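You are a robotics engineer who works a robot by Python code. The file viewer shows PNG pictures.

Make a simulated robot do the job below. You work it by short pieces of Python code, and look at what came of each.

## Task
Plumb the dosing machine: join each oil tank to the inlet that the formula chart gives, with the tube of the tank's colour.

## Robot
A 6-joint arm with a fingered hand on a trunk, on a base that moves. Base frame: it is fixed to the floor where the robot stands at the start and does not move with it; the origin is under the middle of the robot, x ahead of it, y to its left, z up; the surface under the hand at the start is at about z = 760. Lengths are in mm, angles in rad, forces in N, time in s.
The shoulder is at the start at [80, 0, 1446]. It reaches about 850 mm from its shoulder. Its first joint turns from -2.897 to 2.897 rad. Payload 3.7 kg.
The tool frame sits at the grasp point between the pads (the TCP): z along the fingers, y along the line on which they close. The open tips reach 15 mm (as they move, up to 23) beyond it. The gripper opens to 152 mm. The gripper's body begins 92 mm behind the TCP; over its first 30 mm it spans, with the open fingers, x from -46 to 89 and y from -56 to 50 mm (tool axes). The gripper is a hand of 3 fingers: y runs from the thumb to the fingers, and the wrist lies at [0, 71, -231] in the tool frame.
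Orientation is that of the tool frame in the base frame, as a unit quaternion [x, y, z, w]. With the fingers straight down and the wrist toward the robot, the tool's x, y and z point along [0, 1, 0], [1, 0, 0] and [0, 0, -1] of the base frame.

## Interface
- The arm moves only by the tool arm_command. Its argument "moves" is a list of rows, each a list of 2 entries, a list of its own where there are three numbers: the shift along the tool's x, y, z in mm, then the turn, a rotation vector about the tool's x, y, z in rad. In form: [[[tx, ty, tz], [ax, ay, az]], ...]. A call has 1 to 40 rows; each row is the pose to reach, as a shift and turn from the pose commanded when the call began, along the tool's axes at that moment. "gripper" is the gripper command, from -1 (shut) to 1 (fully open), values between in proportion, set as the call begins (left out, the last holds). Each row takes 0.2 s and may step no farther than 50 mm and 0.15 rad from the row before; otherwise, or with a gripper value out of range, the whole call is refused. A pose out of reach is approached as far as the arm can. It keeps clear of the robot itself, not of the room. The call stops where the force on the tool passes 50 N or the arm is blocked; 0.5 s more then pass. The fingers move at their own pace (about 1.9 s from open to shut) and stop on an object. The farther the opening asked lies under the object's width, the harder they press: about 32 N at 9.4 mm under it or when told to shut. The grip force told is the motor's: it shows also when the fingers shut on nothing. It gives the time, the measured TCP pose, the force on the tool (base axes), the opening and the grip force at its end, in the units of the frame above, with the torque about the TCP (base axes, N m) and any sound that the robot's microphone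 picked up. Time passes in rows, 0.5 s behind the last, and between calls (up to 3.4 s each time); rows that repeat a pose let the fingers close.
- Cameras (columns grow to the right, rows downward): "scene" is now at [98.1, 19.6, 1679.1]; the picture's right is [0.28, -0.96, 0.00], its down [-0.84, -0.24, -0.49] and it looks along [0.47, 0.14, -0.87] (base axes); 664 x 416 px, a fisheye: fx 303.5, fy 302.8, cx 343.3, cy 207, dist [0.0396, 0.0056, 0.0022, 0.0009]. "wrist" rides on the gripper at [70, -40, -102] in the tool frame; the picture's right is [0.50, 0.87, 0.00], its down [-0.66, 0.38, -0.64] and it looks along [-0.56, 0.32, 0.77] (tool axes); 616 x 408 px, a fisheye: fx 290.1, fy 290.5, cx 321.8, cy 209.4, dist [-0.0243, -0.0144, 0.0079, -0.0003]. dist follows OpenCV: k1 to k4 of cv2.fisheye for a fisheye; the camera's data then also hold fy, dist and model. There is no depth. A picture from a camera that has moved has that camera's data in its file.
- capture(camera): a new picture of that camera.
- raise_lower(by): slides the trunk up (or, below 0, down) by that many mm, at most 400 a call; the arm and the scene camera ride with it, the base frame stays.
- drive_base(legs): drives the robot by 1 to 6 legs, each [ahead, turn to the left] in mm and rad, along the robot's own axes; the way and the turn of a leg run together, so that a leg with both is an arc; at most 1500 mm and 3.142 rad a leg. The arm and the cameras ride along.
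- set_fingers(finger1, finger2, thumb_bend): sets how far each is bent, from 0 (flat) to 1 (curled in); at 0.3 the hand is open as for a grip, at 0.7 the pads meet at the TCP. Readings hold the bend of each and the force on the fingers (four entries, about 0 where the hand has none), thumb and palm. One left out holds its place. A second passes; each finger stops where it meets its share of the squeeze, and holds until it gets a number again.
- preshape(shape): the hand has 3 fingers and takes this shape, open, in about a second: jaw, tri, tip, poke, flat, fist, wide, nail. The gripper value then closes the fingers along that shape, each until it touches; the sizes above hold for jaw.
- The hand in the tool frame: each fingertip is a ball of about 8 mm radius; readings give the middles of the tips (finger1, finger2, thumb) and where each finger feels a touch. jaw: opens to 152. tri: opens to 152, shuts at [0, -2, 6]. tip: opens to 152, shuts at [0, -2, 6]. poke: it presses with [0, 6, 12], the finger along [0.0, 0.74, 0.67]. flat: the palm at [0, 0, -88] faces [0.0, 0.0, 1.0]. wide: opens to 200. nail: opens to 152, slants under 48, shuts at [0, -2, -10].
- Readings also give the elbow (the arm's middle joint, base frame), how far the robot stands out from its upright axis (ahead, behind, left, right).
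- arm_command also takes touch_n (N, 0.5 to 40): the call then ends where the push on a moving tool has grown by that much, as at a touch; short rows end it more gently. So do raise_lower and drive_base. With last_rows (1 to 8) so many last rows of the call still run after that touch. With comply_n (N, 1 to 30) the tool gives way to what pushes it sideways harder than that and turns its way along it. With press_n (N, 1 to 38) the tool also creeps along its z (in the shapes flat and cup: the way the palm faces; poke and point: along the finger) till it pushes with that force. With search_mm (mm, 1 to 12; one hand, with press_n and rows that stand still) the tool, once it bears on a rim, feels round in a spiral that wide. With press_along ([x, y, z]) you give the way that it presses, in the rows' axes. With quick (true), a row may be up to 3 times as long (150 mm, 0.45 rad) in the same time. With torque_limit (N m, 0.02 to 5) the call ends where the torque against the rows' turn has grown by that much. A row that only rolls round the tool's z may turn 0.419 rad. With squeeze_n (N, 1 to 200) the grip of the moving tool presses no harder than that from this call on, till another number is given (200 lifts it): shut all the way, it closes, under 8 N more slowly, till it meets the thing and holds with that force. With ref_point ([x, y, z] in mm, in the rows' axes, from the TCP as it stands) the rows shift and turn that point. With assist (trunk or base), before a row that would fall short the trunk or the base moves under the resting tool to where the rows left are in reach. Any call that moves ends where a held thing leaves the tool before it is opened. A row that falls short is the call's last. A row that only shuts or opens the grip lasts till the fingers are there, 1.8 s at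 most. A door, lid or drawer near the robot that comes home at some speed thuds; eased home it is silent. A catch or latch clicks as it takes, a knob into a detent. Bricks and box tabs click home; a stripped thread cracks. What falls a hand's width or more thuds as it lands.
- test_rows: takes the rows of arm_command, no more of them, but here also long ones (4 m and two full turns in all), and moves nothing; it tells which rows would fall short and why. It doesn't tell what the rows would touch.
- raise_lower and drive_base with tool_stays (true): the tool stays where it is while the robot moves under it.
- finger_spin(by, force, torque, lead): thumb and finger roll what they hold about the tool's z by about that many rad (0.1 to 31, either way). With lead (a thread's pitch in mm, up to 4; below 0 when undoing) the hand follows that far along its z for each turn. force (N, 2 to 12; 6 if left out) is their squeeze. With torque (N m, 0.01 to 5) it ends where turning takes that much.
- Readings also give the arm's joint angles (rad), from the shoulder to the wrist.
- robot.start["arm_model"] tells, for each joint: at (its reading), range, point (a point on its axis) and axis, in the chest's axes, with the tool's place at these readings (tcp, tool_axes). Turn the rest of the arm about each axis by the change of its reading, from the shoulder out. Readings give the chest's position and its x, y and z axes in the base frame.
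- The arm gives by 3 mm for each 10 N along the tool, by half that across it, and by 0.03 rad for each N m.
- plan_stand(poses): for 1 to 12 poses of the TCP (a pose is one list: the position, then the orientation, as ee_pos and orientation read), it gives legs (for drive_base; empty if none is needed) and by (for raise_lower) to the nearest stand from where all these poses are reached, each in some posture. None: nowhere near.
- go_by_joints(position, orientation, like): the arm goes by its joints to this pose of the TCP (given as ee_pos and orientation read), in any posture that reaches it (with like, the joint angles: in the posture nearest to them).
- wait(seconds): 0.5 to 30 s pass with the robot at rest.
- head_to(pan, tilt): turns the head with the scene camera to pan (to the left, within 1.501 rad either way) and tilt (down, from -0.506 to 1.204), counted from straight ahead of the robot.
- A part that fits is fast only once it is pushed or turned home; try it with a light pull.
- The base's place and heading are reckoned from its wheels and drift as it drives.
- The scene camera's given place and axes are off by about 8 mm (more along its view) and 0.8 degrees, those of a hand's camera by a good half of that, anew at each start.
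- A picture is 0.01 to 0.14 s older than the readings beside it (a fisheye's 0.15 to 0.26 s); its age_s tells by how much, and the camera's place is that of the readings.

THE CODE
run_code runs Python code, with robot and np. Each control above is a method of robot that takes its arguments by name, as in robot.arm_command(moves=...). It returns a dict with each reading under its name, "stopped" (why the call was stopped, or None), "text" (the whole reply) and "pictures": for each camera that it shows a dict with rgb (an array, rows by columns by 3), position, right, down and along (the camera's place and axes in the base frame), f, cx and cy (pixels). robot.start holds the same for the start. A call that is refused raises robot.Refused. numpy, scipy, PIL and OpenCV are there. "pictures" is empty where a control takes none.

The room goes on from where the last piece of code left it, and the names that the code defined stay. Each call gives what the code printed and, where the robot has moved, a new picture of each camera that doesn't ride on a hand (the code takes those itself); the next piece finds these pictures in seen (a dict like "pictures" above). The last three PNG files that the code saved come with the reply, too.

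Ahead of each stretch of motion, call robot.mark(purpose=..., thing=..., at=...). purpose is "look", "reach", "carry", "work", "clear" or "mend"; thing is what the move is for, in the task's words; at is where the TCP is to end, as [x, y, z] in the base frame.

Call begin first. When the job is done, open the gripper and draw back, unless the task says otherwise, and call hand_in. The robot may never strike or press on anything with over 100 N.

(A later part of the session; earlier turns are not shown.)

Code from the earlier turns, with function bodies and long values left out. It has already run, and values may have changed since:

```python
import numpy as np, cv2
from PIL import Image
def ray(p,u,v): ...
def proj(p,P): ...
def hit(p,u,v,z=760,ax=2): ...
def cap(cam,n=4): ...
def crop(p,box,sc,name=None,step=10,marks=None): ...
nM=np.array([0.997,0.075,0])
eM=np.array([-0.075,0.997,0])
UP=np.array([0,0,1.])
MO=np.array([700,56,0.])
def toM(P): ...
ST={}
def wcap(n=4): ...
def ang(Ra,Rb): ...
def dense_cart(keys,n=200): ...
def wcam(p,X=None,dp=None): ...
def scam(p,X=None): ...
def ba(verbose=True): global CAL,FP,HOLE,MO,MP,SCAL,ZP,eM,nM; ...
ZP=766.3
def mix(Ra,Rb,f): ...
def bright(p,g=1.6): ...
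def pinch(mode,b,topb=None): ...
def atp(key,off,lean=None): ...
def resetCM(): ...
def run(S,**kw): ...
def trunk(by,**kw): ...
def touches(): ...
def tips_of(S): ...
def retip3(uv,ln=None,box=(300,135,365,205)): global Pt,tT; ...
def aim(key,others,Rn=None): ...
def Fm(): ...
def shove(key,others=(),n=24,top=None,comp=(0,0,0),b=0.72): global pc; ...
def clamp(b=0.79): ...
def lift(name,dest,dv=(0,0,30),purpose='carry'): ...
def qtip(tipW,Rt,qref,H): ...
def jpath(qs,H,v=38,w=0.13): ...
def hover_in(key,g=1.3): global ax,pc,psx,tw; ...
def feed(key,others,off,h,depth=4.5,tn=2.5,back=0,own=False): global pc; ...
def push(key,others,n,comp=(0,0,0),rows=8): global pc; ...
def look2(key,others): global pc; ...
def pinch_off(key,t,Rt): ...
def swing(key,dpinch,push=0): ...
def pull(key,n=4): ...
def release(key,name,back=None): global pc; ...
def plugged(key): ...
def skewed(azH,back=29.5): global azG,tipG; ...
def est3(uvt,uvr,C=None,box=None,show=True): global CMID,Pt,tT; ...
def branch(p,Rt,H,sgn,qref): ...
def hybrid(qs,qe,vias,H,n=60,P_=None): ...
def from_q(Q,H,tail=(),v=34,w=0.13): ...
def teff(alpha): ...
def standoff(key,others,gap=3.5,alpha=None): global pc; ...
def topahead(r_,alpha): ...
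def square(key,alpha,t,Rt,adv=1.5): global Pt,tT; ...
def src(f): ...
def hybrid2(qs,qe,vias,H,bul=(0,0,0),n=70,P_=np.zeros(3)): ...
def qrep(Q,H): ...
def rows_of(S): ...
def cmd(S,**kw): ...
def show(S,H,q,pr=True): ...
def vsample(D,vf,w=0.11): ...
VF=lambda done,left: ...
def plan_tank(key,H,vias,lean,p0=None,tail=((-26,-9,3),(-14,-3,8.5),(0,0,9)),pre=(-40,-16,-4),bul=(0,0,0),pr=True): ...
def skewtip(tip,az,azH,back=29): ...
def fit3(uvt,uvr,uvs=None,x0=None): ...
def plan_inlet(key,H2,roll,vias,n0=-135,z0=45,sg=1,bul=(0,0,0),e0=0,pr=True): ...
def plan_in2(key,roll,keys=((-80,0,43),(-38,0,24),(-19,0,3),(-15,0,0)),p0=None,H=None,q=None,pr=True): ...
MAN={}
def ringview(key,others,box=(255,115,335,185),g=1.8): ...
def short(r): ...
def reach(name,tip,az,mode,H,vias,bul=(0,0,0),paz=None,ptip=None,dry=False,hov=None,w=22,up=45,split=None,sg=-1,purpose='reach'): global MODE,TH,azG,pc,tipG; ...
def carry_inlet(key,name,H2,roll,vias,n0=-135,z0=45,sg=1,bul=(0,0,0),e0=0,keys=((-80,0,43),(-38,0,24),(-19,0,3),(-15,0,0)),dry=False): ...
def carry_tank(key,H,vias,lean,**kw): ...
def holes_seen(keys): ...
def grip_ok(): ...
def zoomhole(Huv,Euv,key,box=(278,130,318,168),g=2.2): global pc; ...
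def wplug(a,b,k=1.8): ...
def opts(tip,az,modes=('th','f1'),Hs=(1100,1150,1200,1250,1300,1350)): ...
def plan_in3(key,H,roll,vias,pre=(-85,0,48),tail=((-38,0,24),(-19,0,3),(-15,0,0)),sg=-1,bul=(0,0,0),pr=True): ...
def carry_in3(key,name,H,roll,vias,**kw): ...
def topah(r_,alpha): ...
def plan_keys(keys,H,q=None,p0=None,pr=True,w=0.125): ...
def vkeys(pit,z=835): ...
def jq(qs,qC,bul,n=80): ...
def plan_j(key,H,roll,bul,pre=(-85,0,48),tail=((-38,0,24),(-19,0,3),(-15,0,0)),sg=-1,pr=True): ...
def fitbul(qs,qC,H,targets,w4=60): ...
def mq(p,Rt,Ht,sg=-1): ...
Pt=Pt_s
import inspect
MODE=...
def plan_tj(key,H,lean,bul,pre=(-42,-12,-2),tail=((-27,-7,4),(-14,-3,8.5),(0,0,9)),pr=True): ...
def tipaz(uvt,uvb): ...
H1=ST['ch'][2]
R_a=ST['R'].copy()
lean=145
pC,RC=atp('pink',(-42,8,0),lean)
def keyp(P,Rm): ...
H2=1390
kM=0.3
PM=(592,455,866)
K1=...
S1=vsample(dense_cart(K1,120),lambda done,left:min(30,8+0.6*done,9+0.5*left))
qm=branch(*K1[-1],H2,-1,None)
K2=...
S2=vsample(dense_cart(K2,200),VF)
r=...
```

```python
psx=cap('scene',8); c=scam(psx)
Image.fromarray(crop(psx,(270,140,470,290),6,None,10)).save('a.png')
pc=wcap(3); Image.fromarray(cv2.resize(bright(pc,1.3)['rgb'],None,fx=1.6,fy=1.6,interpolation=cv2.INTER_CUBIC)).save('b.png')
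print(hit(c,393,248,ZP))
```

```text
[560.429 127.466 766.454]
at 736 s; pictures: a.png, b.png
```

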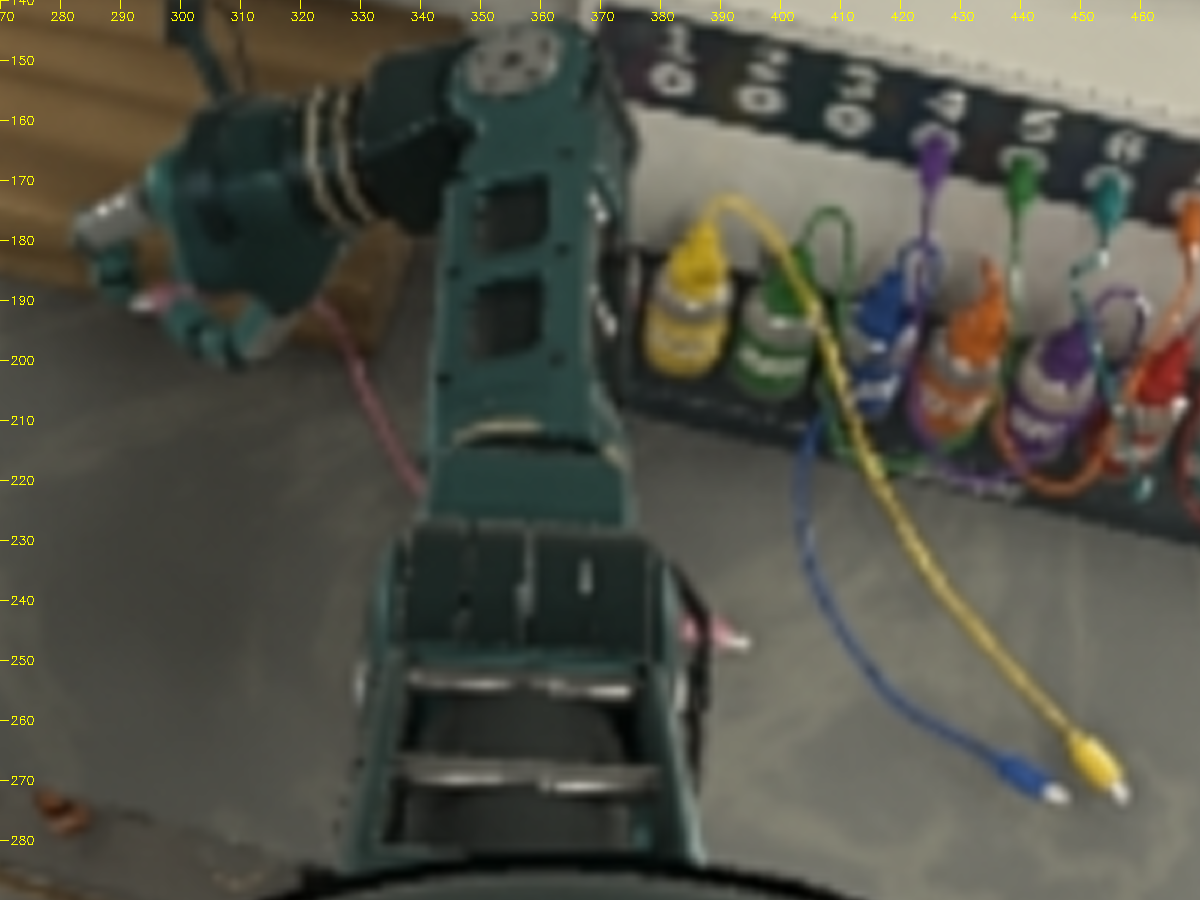

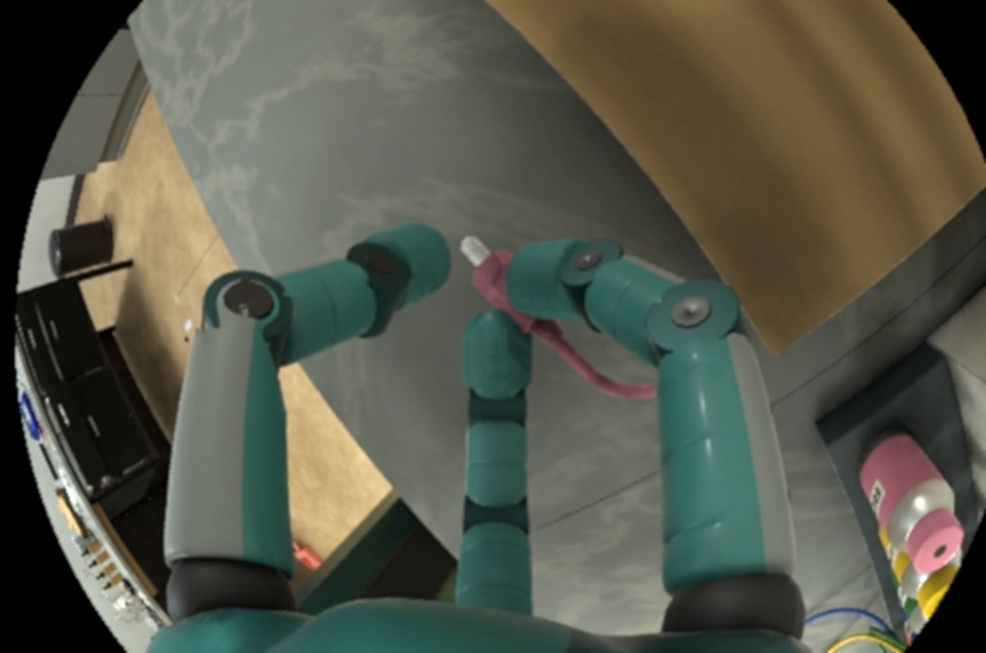

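```python
if show(S2,ST['ch'][2],ST['q'],False):
    resetCM(); r=run(S2); touches(); print(np.linalg.norm(ST['p']-S2[-1][0]),ST['q'],ST['ch']); hover_in('pink')
```

```text
rows 18 margin 0.16 clear 22.3 dq 0.1 q end [-0.312  0.55   0.     1.197  0.003 -1.709  0.962]
p[690.8, 260.7, 906.1] F[1.1, -0.7, 0.6] ff[14.4, 14.1, 0.0]
0 touch u,s,z [-3.4 -4.8  5.2] | 7.9 world [ 2.4 -7.3 -1.8]
1 touch u,s,z [-2.5  4.   6. ] | 7.6 world [ 7.1  0.2 -2.8]
2.5497179486512076 [-0.312  0.552  0.     1.192  0.003 -1.709  0.967] [  87.8  128.3 1389.6]
tip-hole n,e,z [-1.1  0.4  7.5] axis n,e,z [-0.  0. -1.]
at 740 s; pictures: scene, a.png, b.png
```

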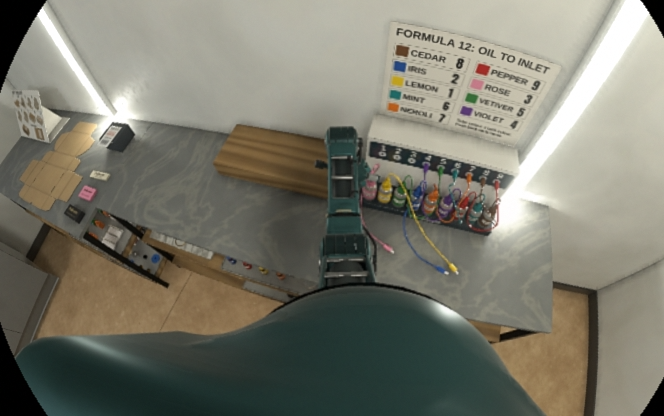

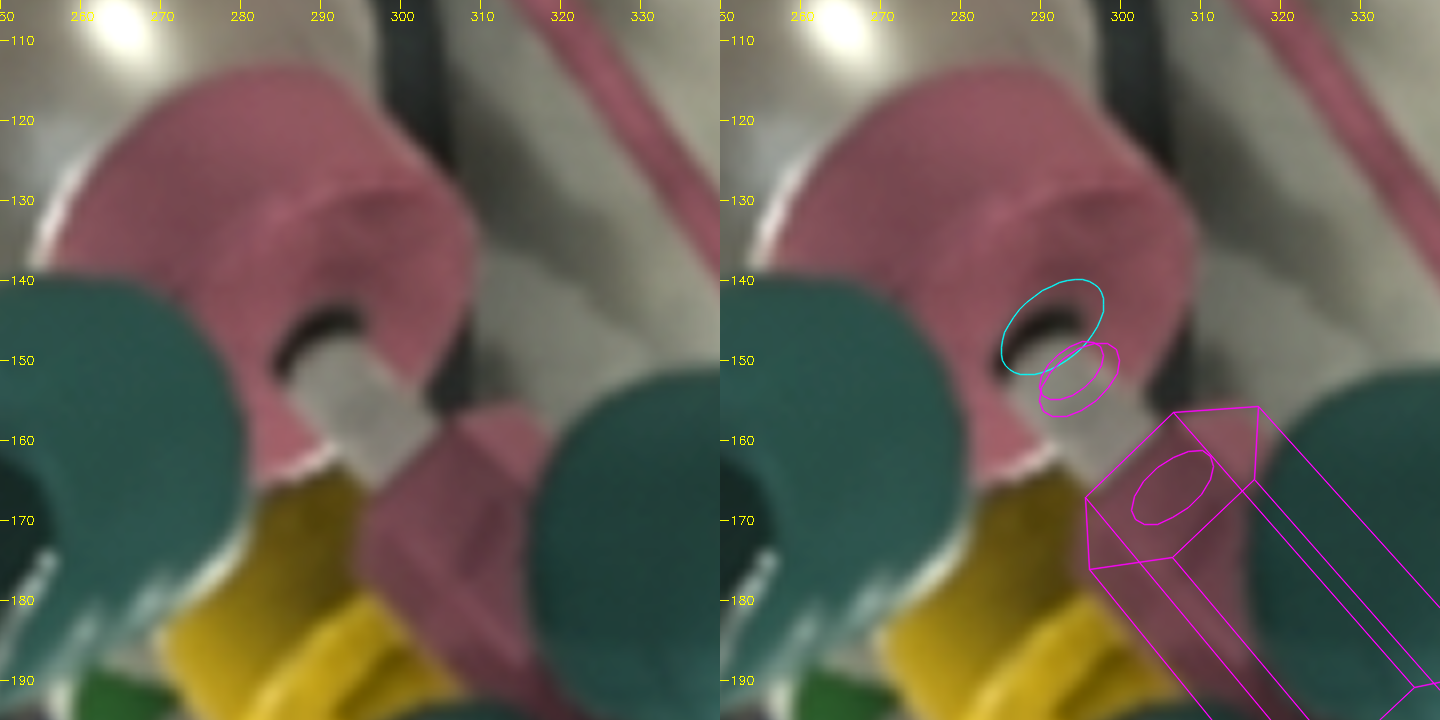

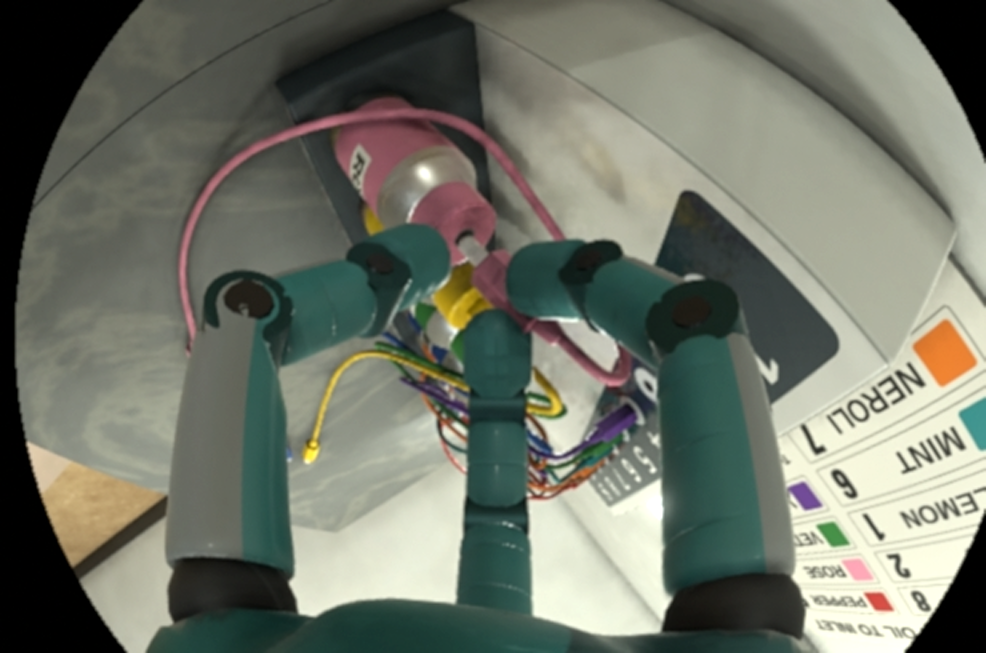

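```python
retip3((293.6,154.0),box=(265,125,335,195))
MAN['pink']=(290.2,148.6); t,Rt,h,off=aim('pink',['pink'])
Image.fromarray(crop(bright(pc,1.8),(270,125,320,175),16,None,5)).save('b.png')
```

```text
L 150.5 plane 152.0 tip [10.3  0.1 27.4] alpha 47.7 side -0.3 ahead 26.0 was 25.7
pose fix [ 1.1  0.9 -0.5]
end gap 3.6 off n,e [ 2.  -3.9] misalign 6.9
at 740 s; pictures: a.png, b.png
```

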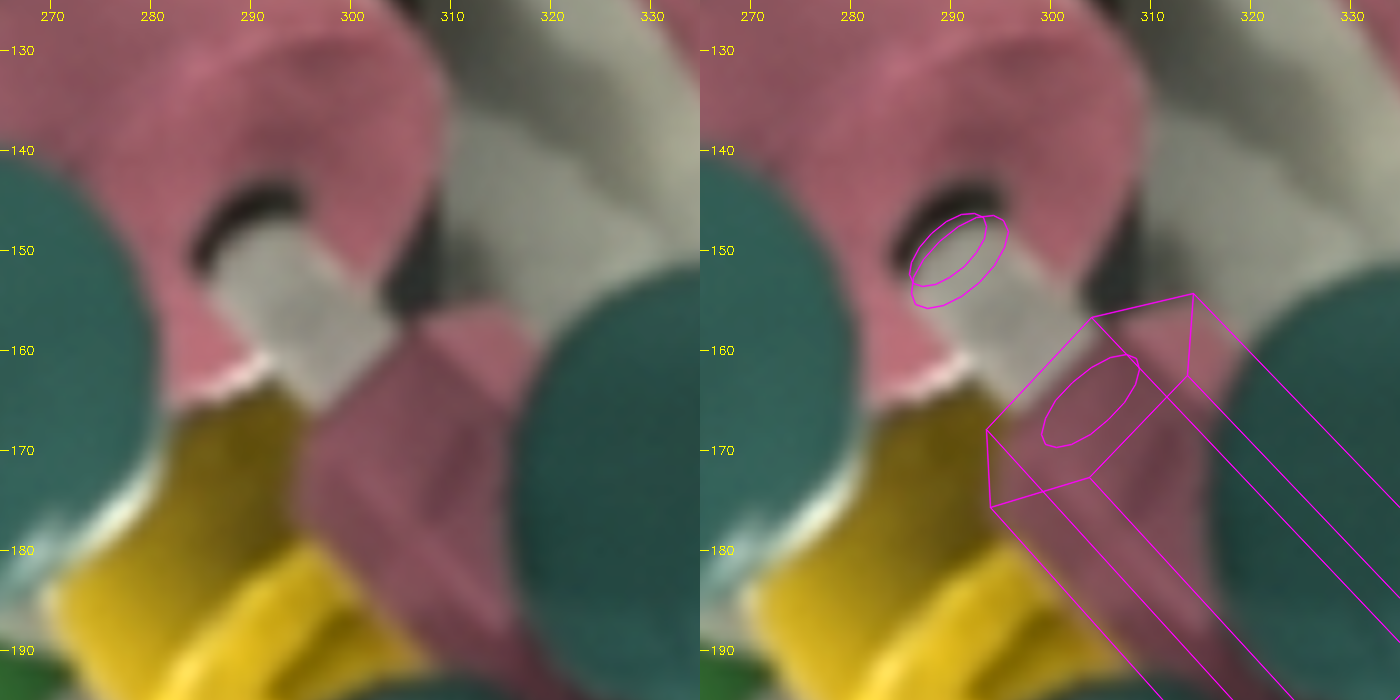

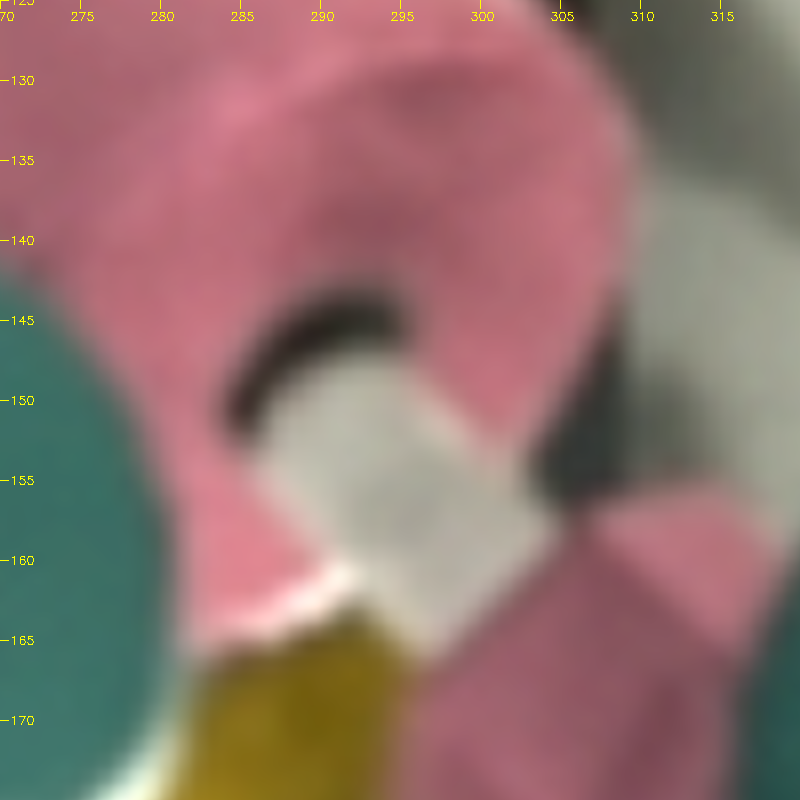

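```python
Image.fromarray(crop(bright(pc,1.9),(275,135,385,245),9,None,10)).save('b.png')
```

```text
at 740 s; pictures: b.png
```

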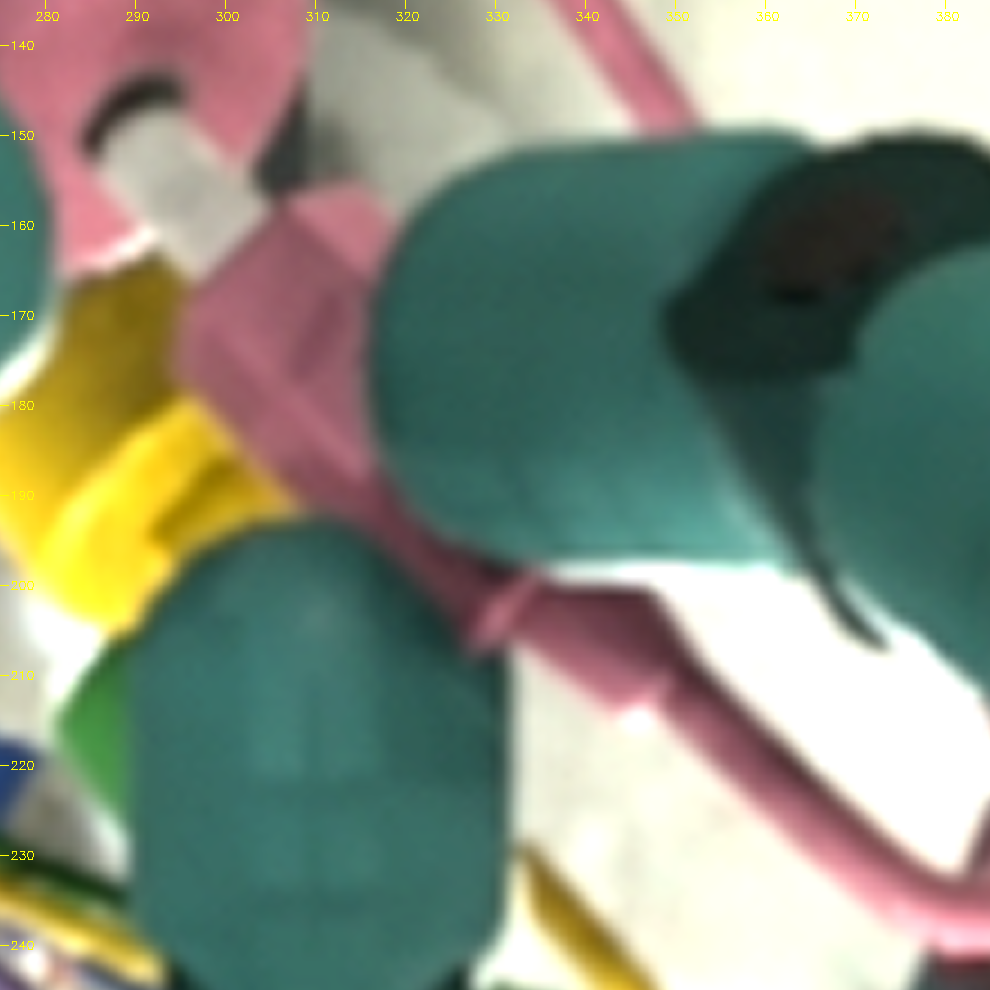

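```python
est3((294.0,154.2),(348.0,210.3))
MAN['pink']=(290.0,148.4); t,Rt,h,off=aim('pink',['pink'])
c=wcam(pc); print([(k,proj(c,HOLE[k]).round(1)) for k in ('pink',1,2,3)], ray(c,290,148)@np.array([nM,eM,UP]).T)
```

```text
tip [ 9.9 -0.4 28.2] C [-8.8  0.4  9.6] alpha 46.1 side -2.1 ahead 26.4 L 151.5 res [-0.1  0.1 -0.2  0.2  0.5  0.5 -0.2]
pose fix [ 1.2  0.8 -0.4]
end gap 3.4 off n,e [ 1.7 -2.8] misalign 5.2
[('pink', array([291.5, 145.9])), (1, array([438.1, 188.6])), (2, array([418.5, 220.4])), (3, array([404.4, 242.1]))] [ 0.257 -0.771 -0.582]
at 740 s; pictures: a.png
```

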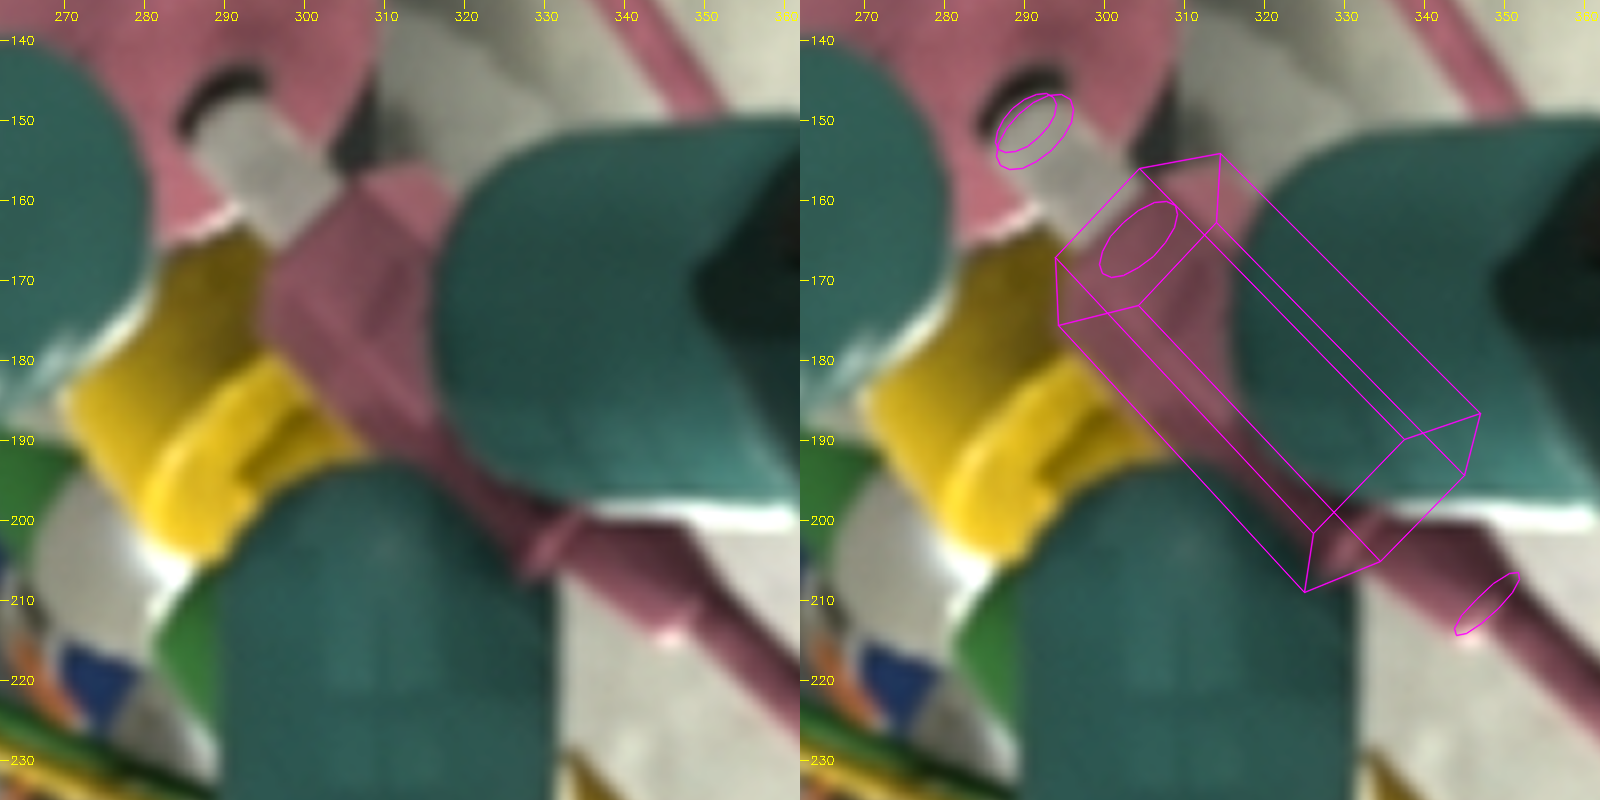

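```python
robot.mark(purpose='work',thing='pink tube into the pink tank',at=(ST['p']+off-UP*(h+12)).round().tolist())
MAN['pink']=(290.0,148.4); t,Rt,h,off=standoff('pink',['pink'],gap=2.4)
Image.fromarray(crop(bright(pc,1.8),(265,120,320,175),16,None,5)).save('b.png')
```

```text
pose fix [ 1.2  0.8 -0.4]
end gap 3.4 off n,e [ 1.7 -2.8] misalign 5.2
{'caps': (22.0, 10), 'p_yellow': (22.6, 5), 'tanks': (30.3, 10)}
p[691.0, 258.8, 906.2] F[-0.2, -0.2, -0.6] ff[14.4, 14.2, 0.0]
pose fix [ 2.   1.1 -0.3]
end gap 3.8 off n,e [-1.8  0.6] misalign 0.4
at 741 s; pictures: scene, a.png, b.png
```

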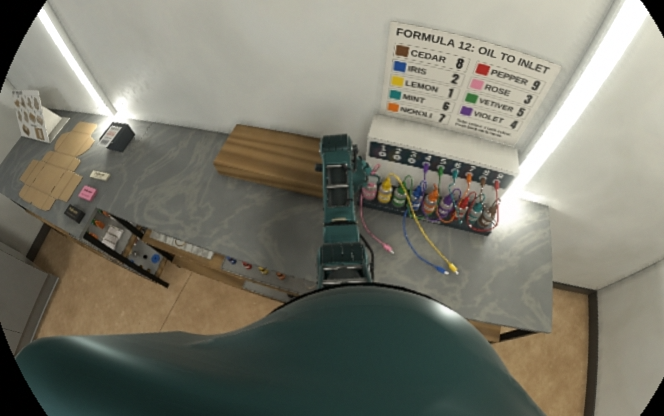

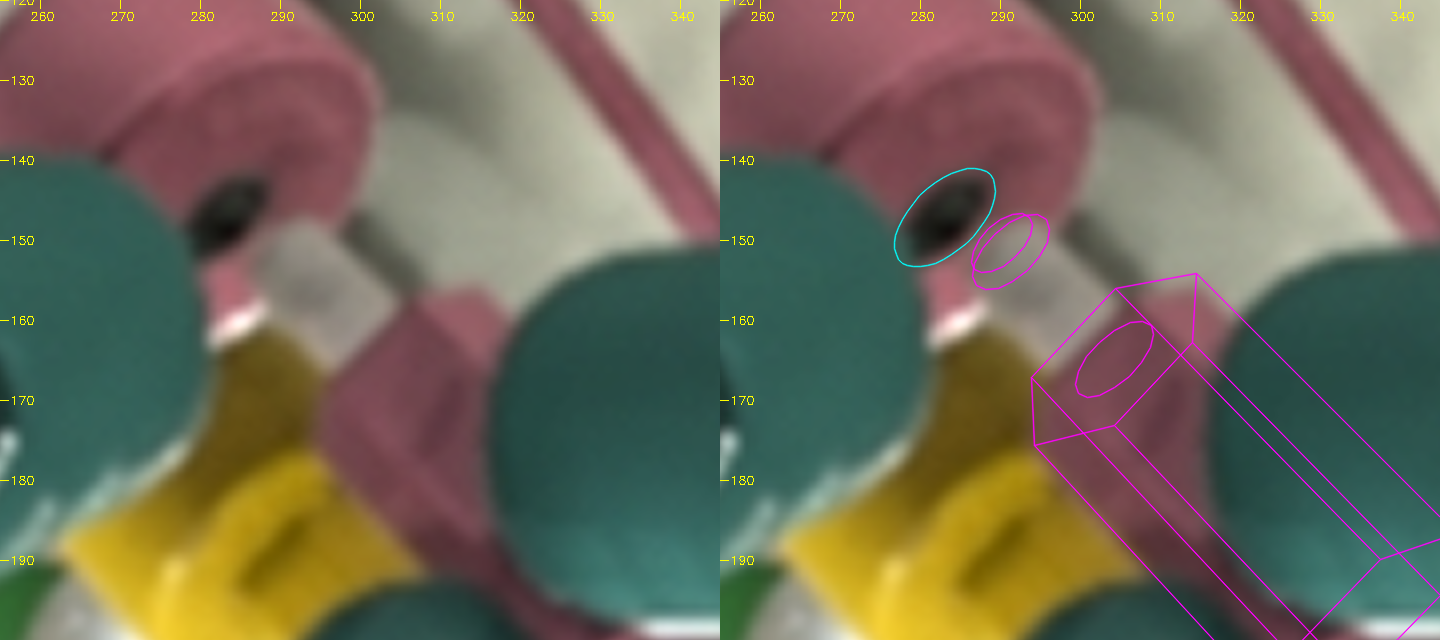

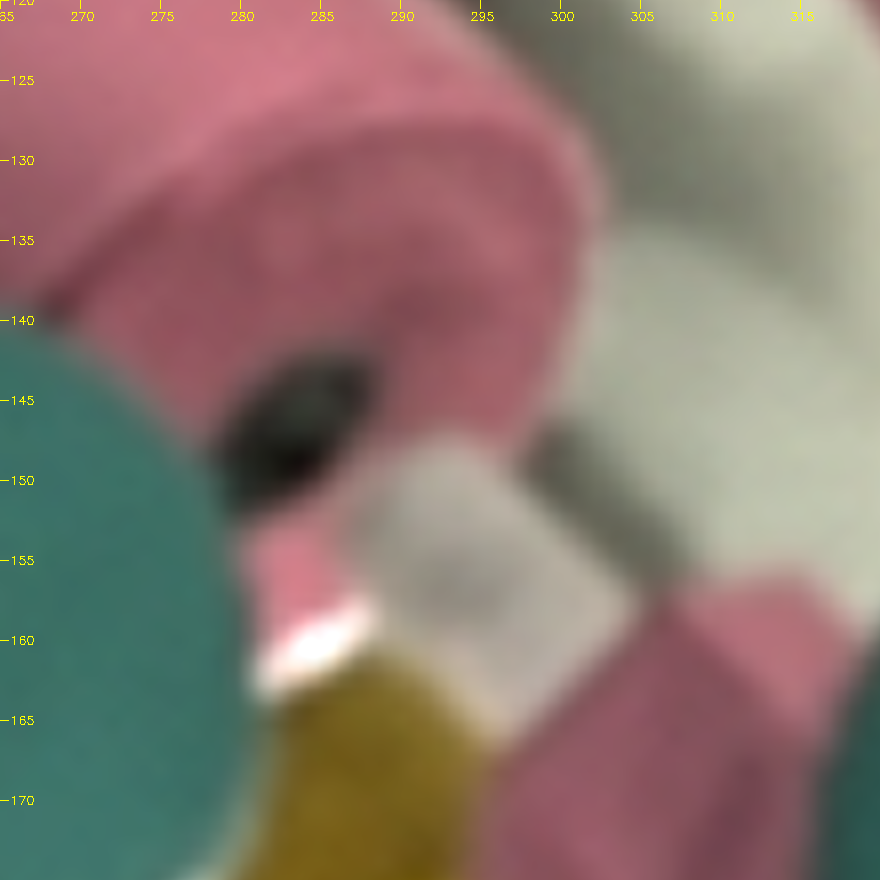

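```python
retip3((294.2,154.8),box=(265,125,335,195)); MAN['pink']=(283.2,147.2); t,Rt,h,off=aim('pink',['pink'])
O=[]; t,Rt,h,off=feed('pink',O,off,h)
```

```text
L 151.7 plane 151.1 tip [ 9.6 -0.6 28.3] alpha 45.6 side -2.7 ahead 26.3 was 26.4
pose fix [ 1.9  1.  -0.3]
end gap 3.9 off n,e [-1.6  1. ] misalign 0.6
p[689.4, 260.4, 899.2] F[0.6, -0.1, 1.0] ff[14.8, 14.5, 0.1] STOP in row 10: the force on the tool changed by as much as was ask
0 touch u,s,z [-3.4 -5.5  4.8] | 8.1 world [ 1.9 -7.8 -1.1]
1 touch u,s,z [-1.8  4.5  5.8] | 7.6 world [ 7.1  0.9 -2.5]
end gap -1.4 off n,e [2.6 0.3] misalign 0.6
at 743 s; pictures: scene, a.png
```

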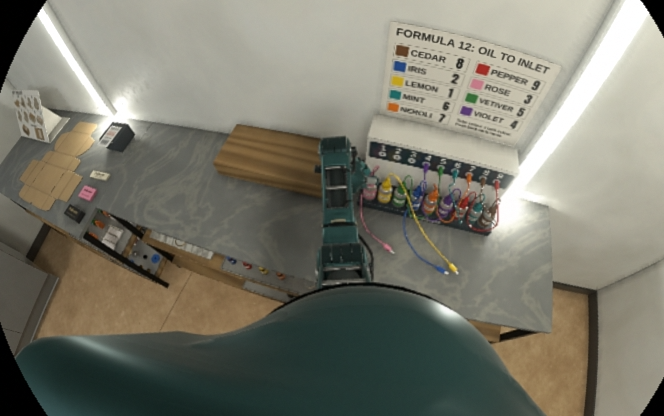

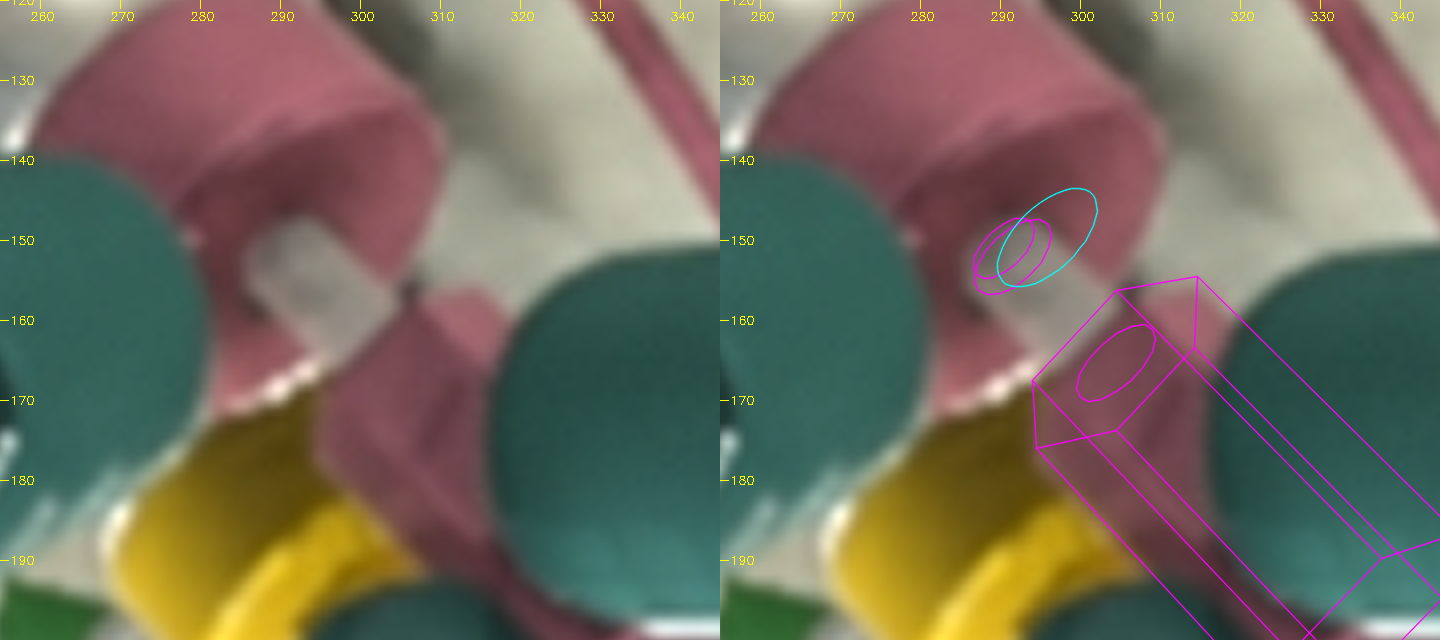

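```python
pc=wcap(12); dv=zoomhole((291.3,153.6),(289.8,151.0),'pink',(268,128,316,176),g=2.0)
```

```text
hole-end n,e,z [ 0.65 -2.92  0.  ]
at 743 s; pictures: a.png
```

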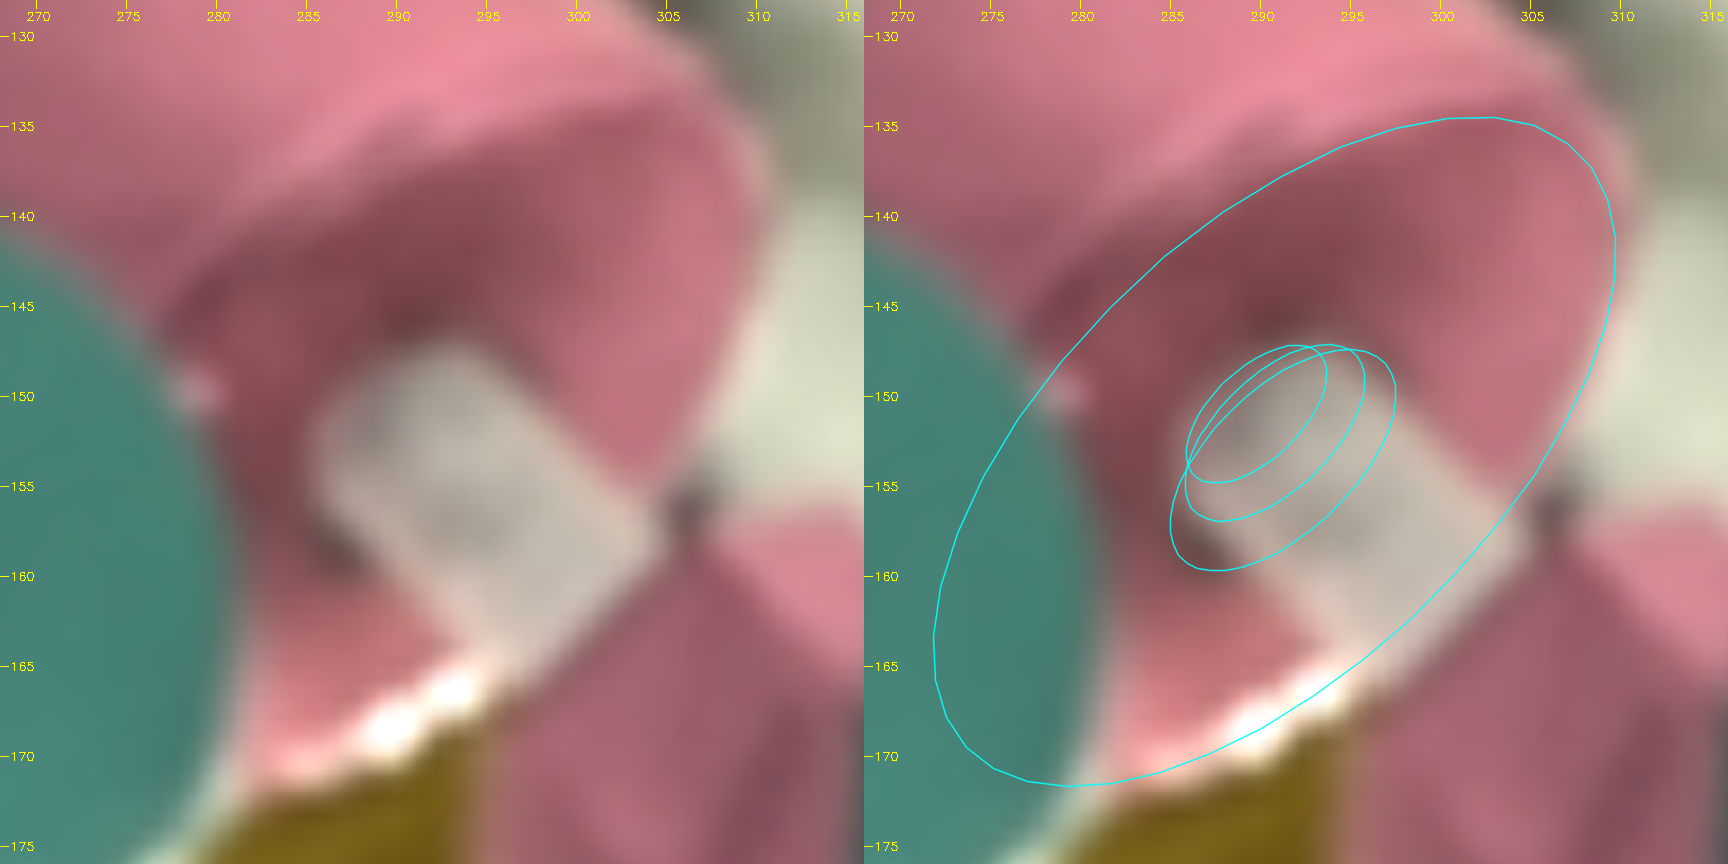

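```python
t,Rt,h,off=feed('pink',O,dv+nM*0.05-eM*0.1,0.0,depth=4.5,back=1.0)
```

```text
p[689.4, 256.3, 898.7] F[0.7, -0.7, 1.8] ff[14.6, 14.6, 0.0]
0 touch u,s,z [-2.9 -5.   5.1] | 7.7 world [ 2.  -7.2 -1.7]
1 touch u,s,z [-2.2  4.2  5.9] | 7.6 world [ 7.2  0.4 -2.3]
end gap -3.0 off n,e [1.8 4. ] misalign 0.6
at 745 s; pictures: scene, a.png
```

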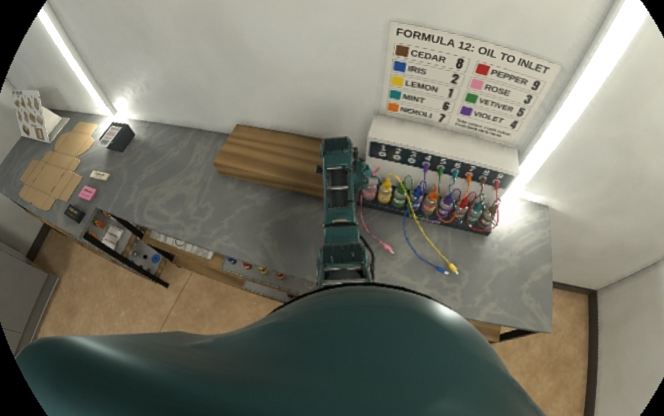

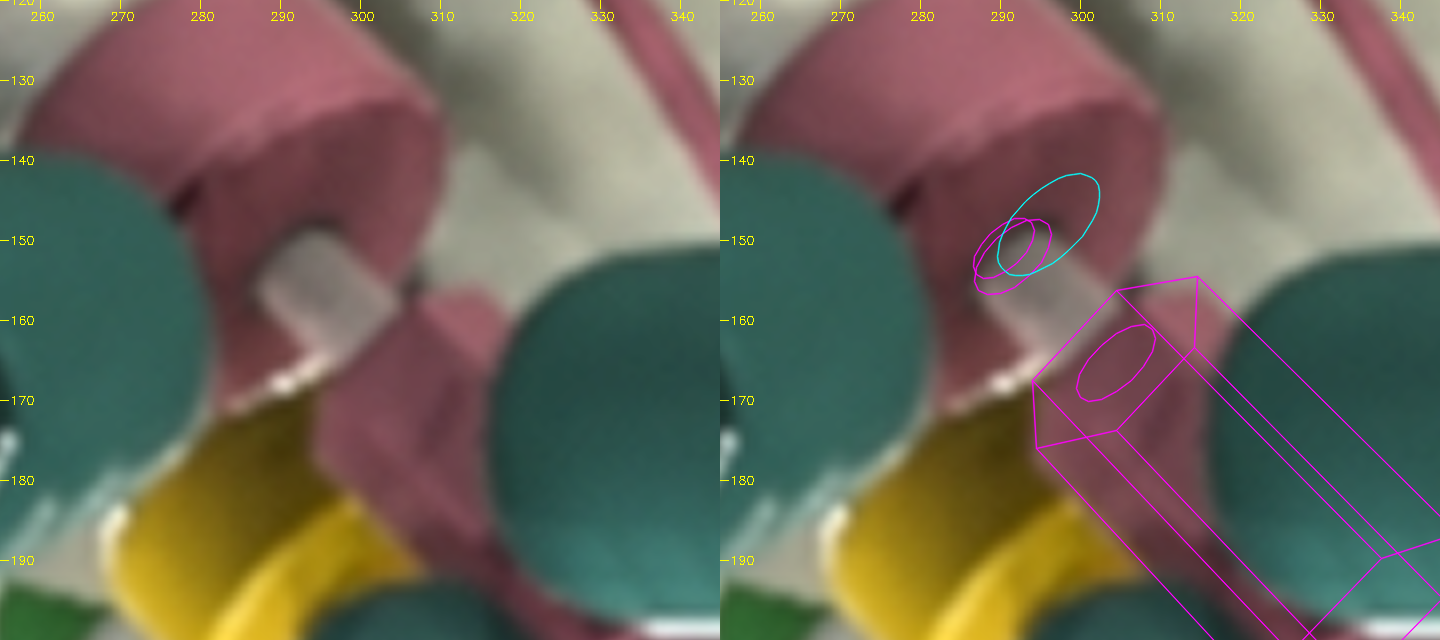

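```python
r=push('pink',O,9,comp=-nM*0.9+eM*0.5)
```

```text
p[689.5, 257.9, 893.3] F[-0.8, 0.4, 7.6] ff[14.9, 13.9, 0.1]
0 touch u,s,z [-3.  -5.   6.3] | 8.6 world [ 2.9 -7.7 -2.4]
1 touch u,s,z [-2.1  4.6  4.4] | 6.7 world [ 6.4  1.3 -1.3]
moved n,e,z [ 0.2  1.6 -5.4] F [-0.8  0.5  7.6]
end gap -7.8 off n,e [1.7 2.5] misalign 1.0
at 747 s; pictures: scene, a.png
```

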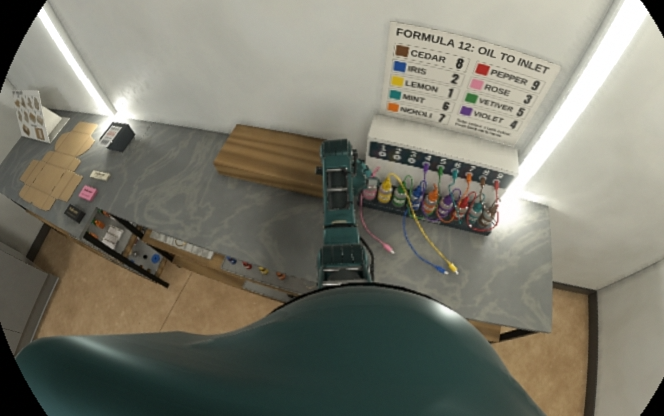

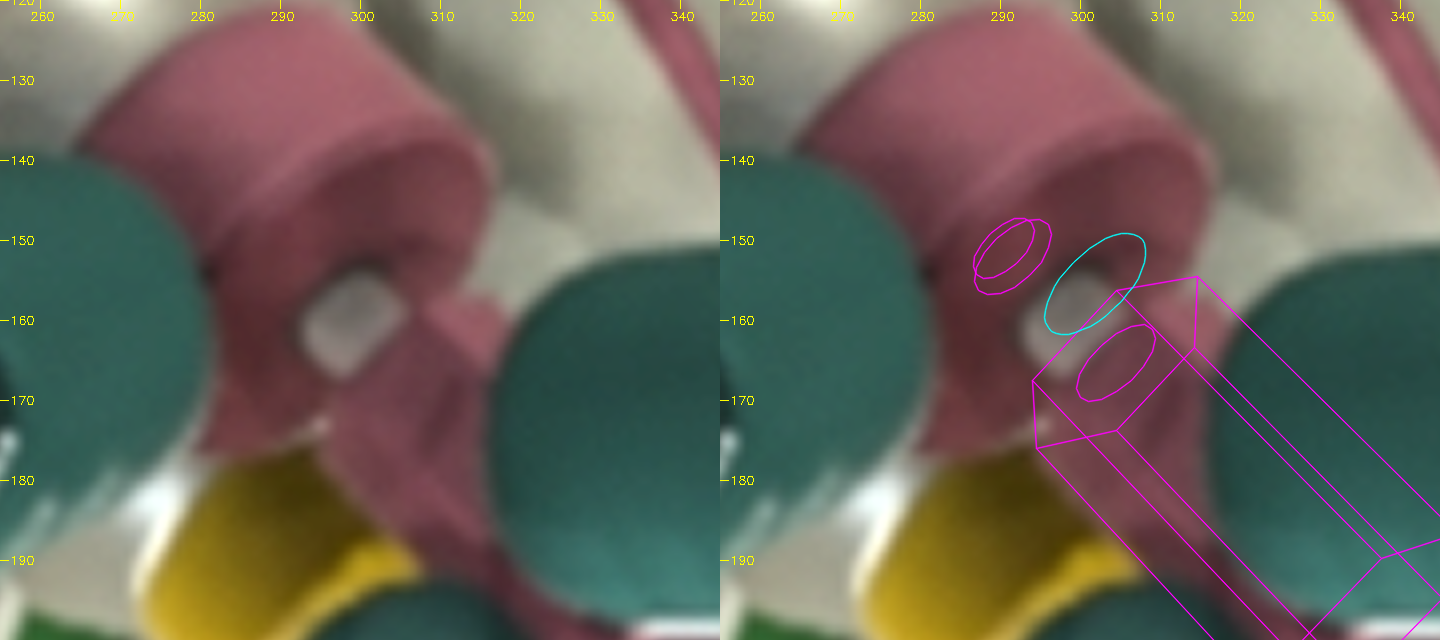

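```python
pinch(MODE,0.83); r=push('pink',O,17,comp=-nM*1.4+eM*0.7)
```

```text
p[688.9, 258.0, 893.9] F[0.1, 0.3, 5.9] ff[15.7, 15.0, 0.1]
p[688.2, 258.0, 885.3] F[0.8, 0.8, 14.0] ff[17.1, 15.8, 0.1] HEARD snap
0 touch u,s,z [-2.1 -3.9  4.3] | 6.2 world [ 1.7 -5.7 -1.6]
1 touch u,s,z [-2.7  4.1  8.1] | 9.5 world [ 8.8 -0.7 -3.3]
moved n,e,z [-0.7  0.1 -8.6] F [ 0.9  0.7 14. ]
end gap -16.3 off n,e [2.3 1.8] misalign 1.4
at 750 s; pictures: scene, a.png
```

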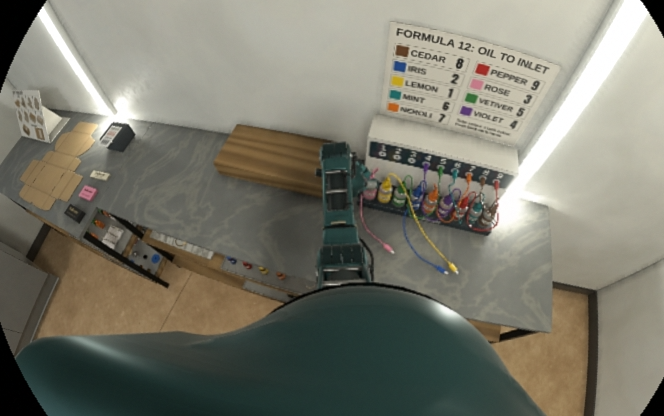

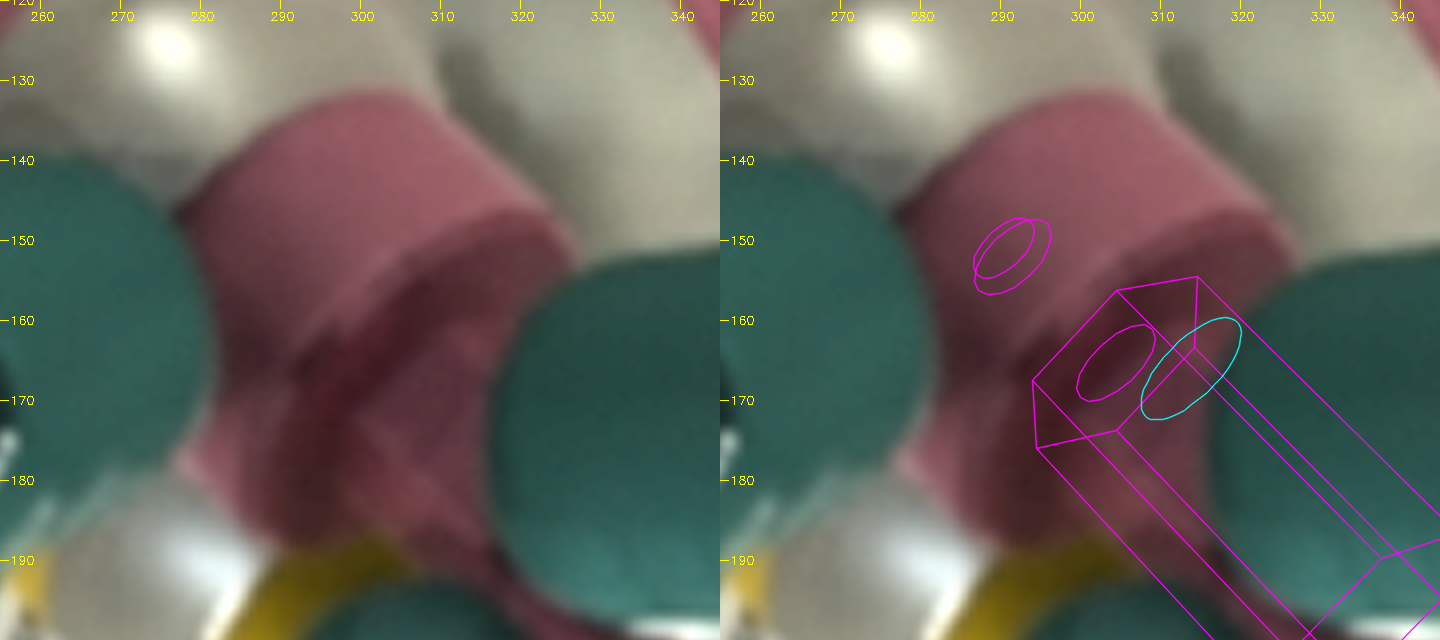

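```python
if pull('pink'):
    release('pink','pink tube at the pink tank',back=-nM*55+eM*22+UP*50)
    print(ST['p'],ST['q'])
```

```text
p[690.3, 257.7, 889.2] F[-1.0, 1.2, -4.1] ff[16.9, 16.0, 0.0]
pull moved 3.9 F along 4.1
p[690.1, 256.2, 889.2] F[-0.9, 0.1, 0.3] ff[0.0, 0.0, 0.0]
rows 5 margin 0.15 clear 22.6 dq 0.1 q end [-0.427  0.378  0.     1.572 -0.076 -1.86   1.053]
p[633.5, 272.8, 936.9] F[-0.3, 0.5, 0.3] ff[0.0, 0.0, 0.1]
[633.5 272.8 936.9] [-0.426  0.375  0.     1.573 -0.077 -1.857  1.052]
at 754 s; pictures: scene, a.png
```

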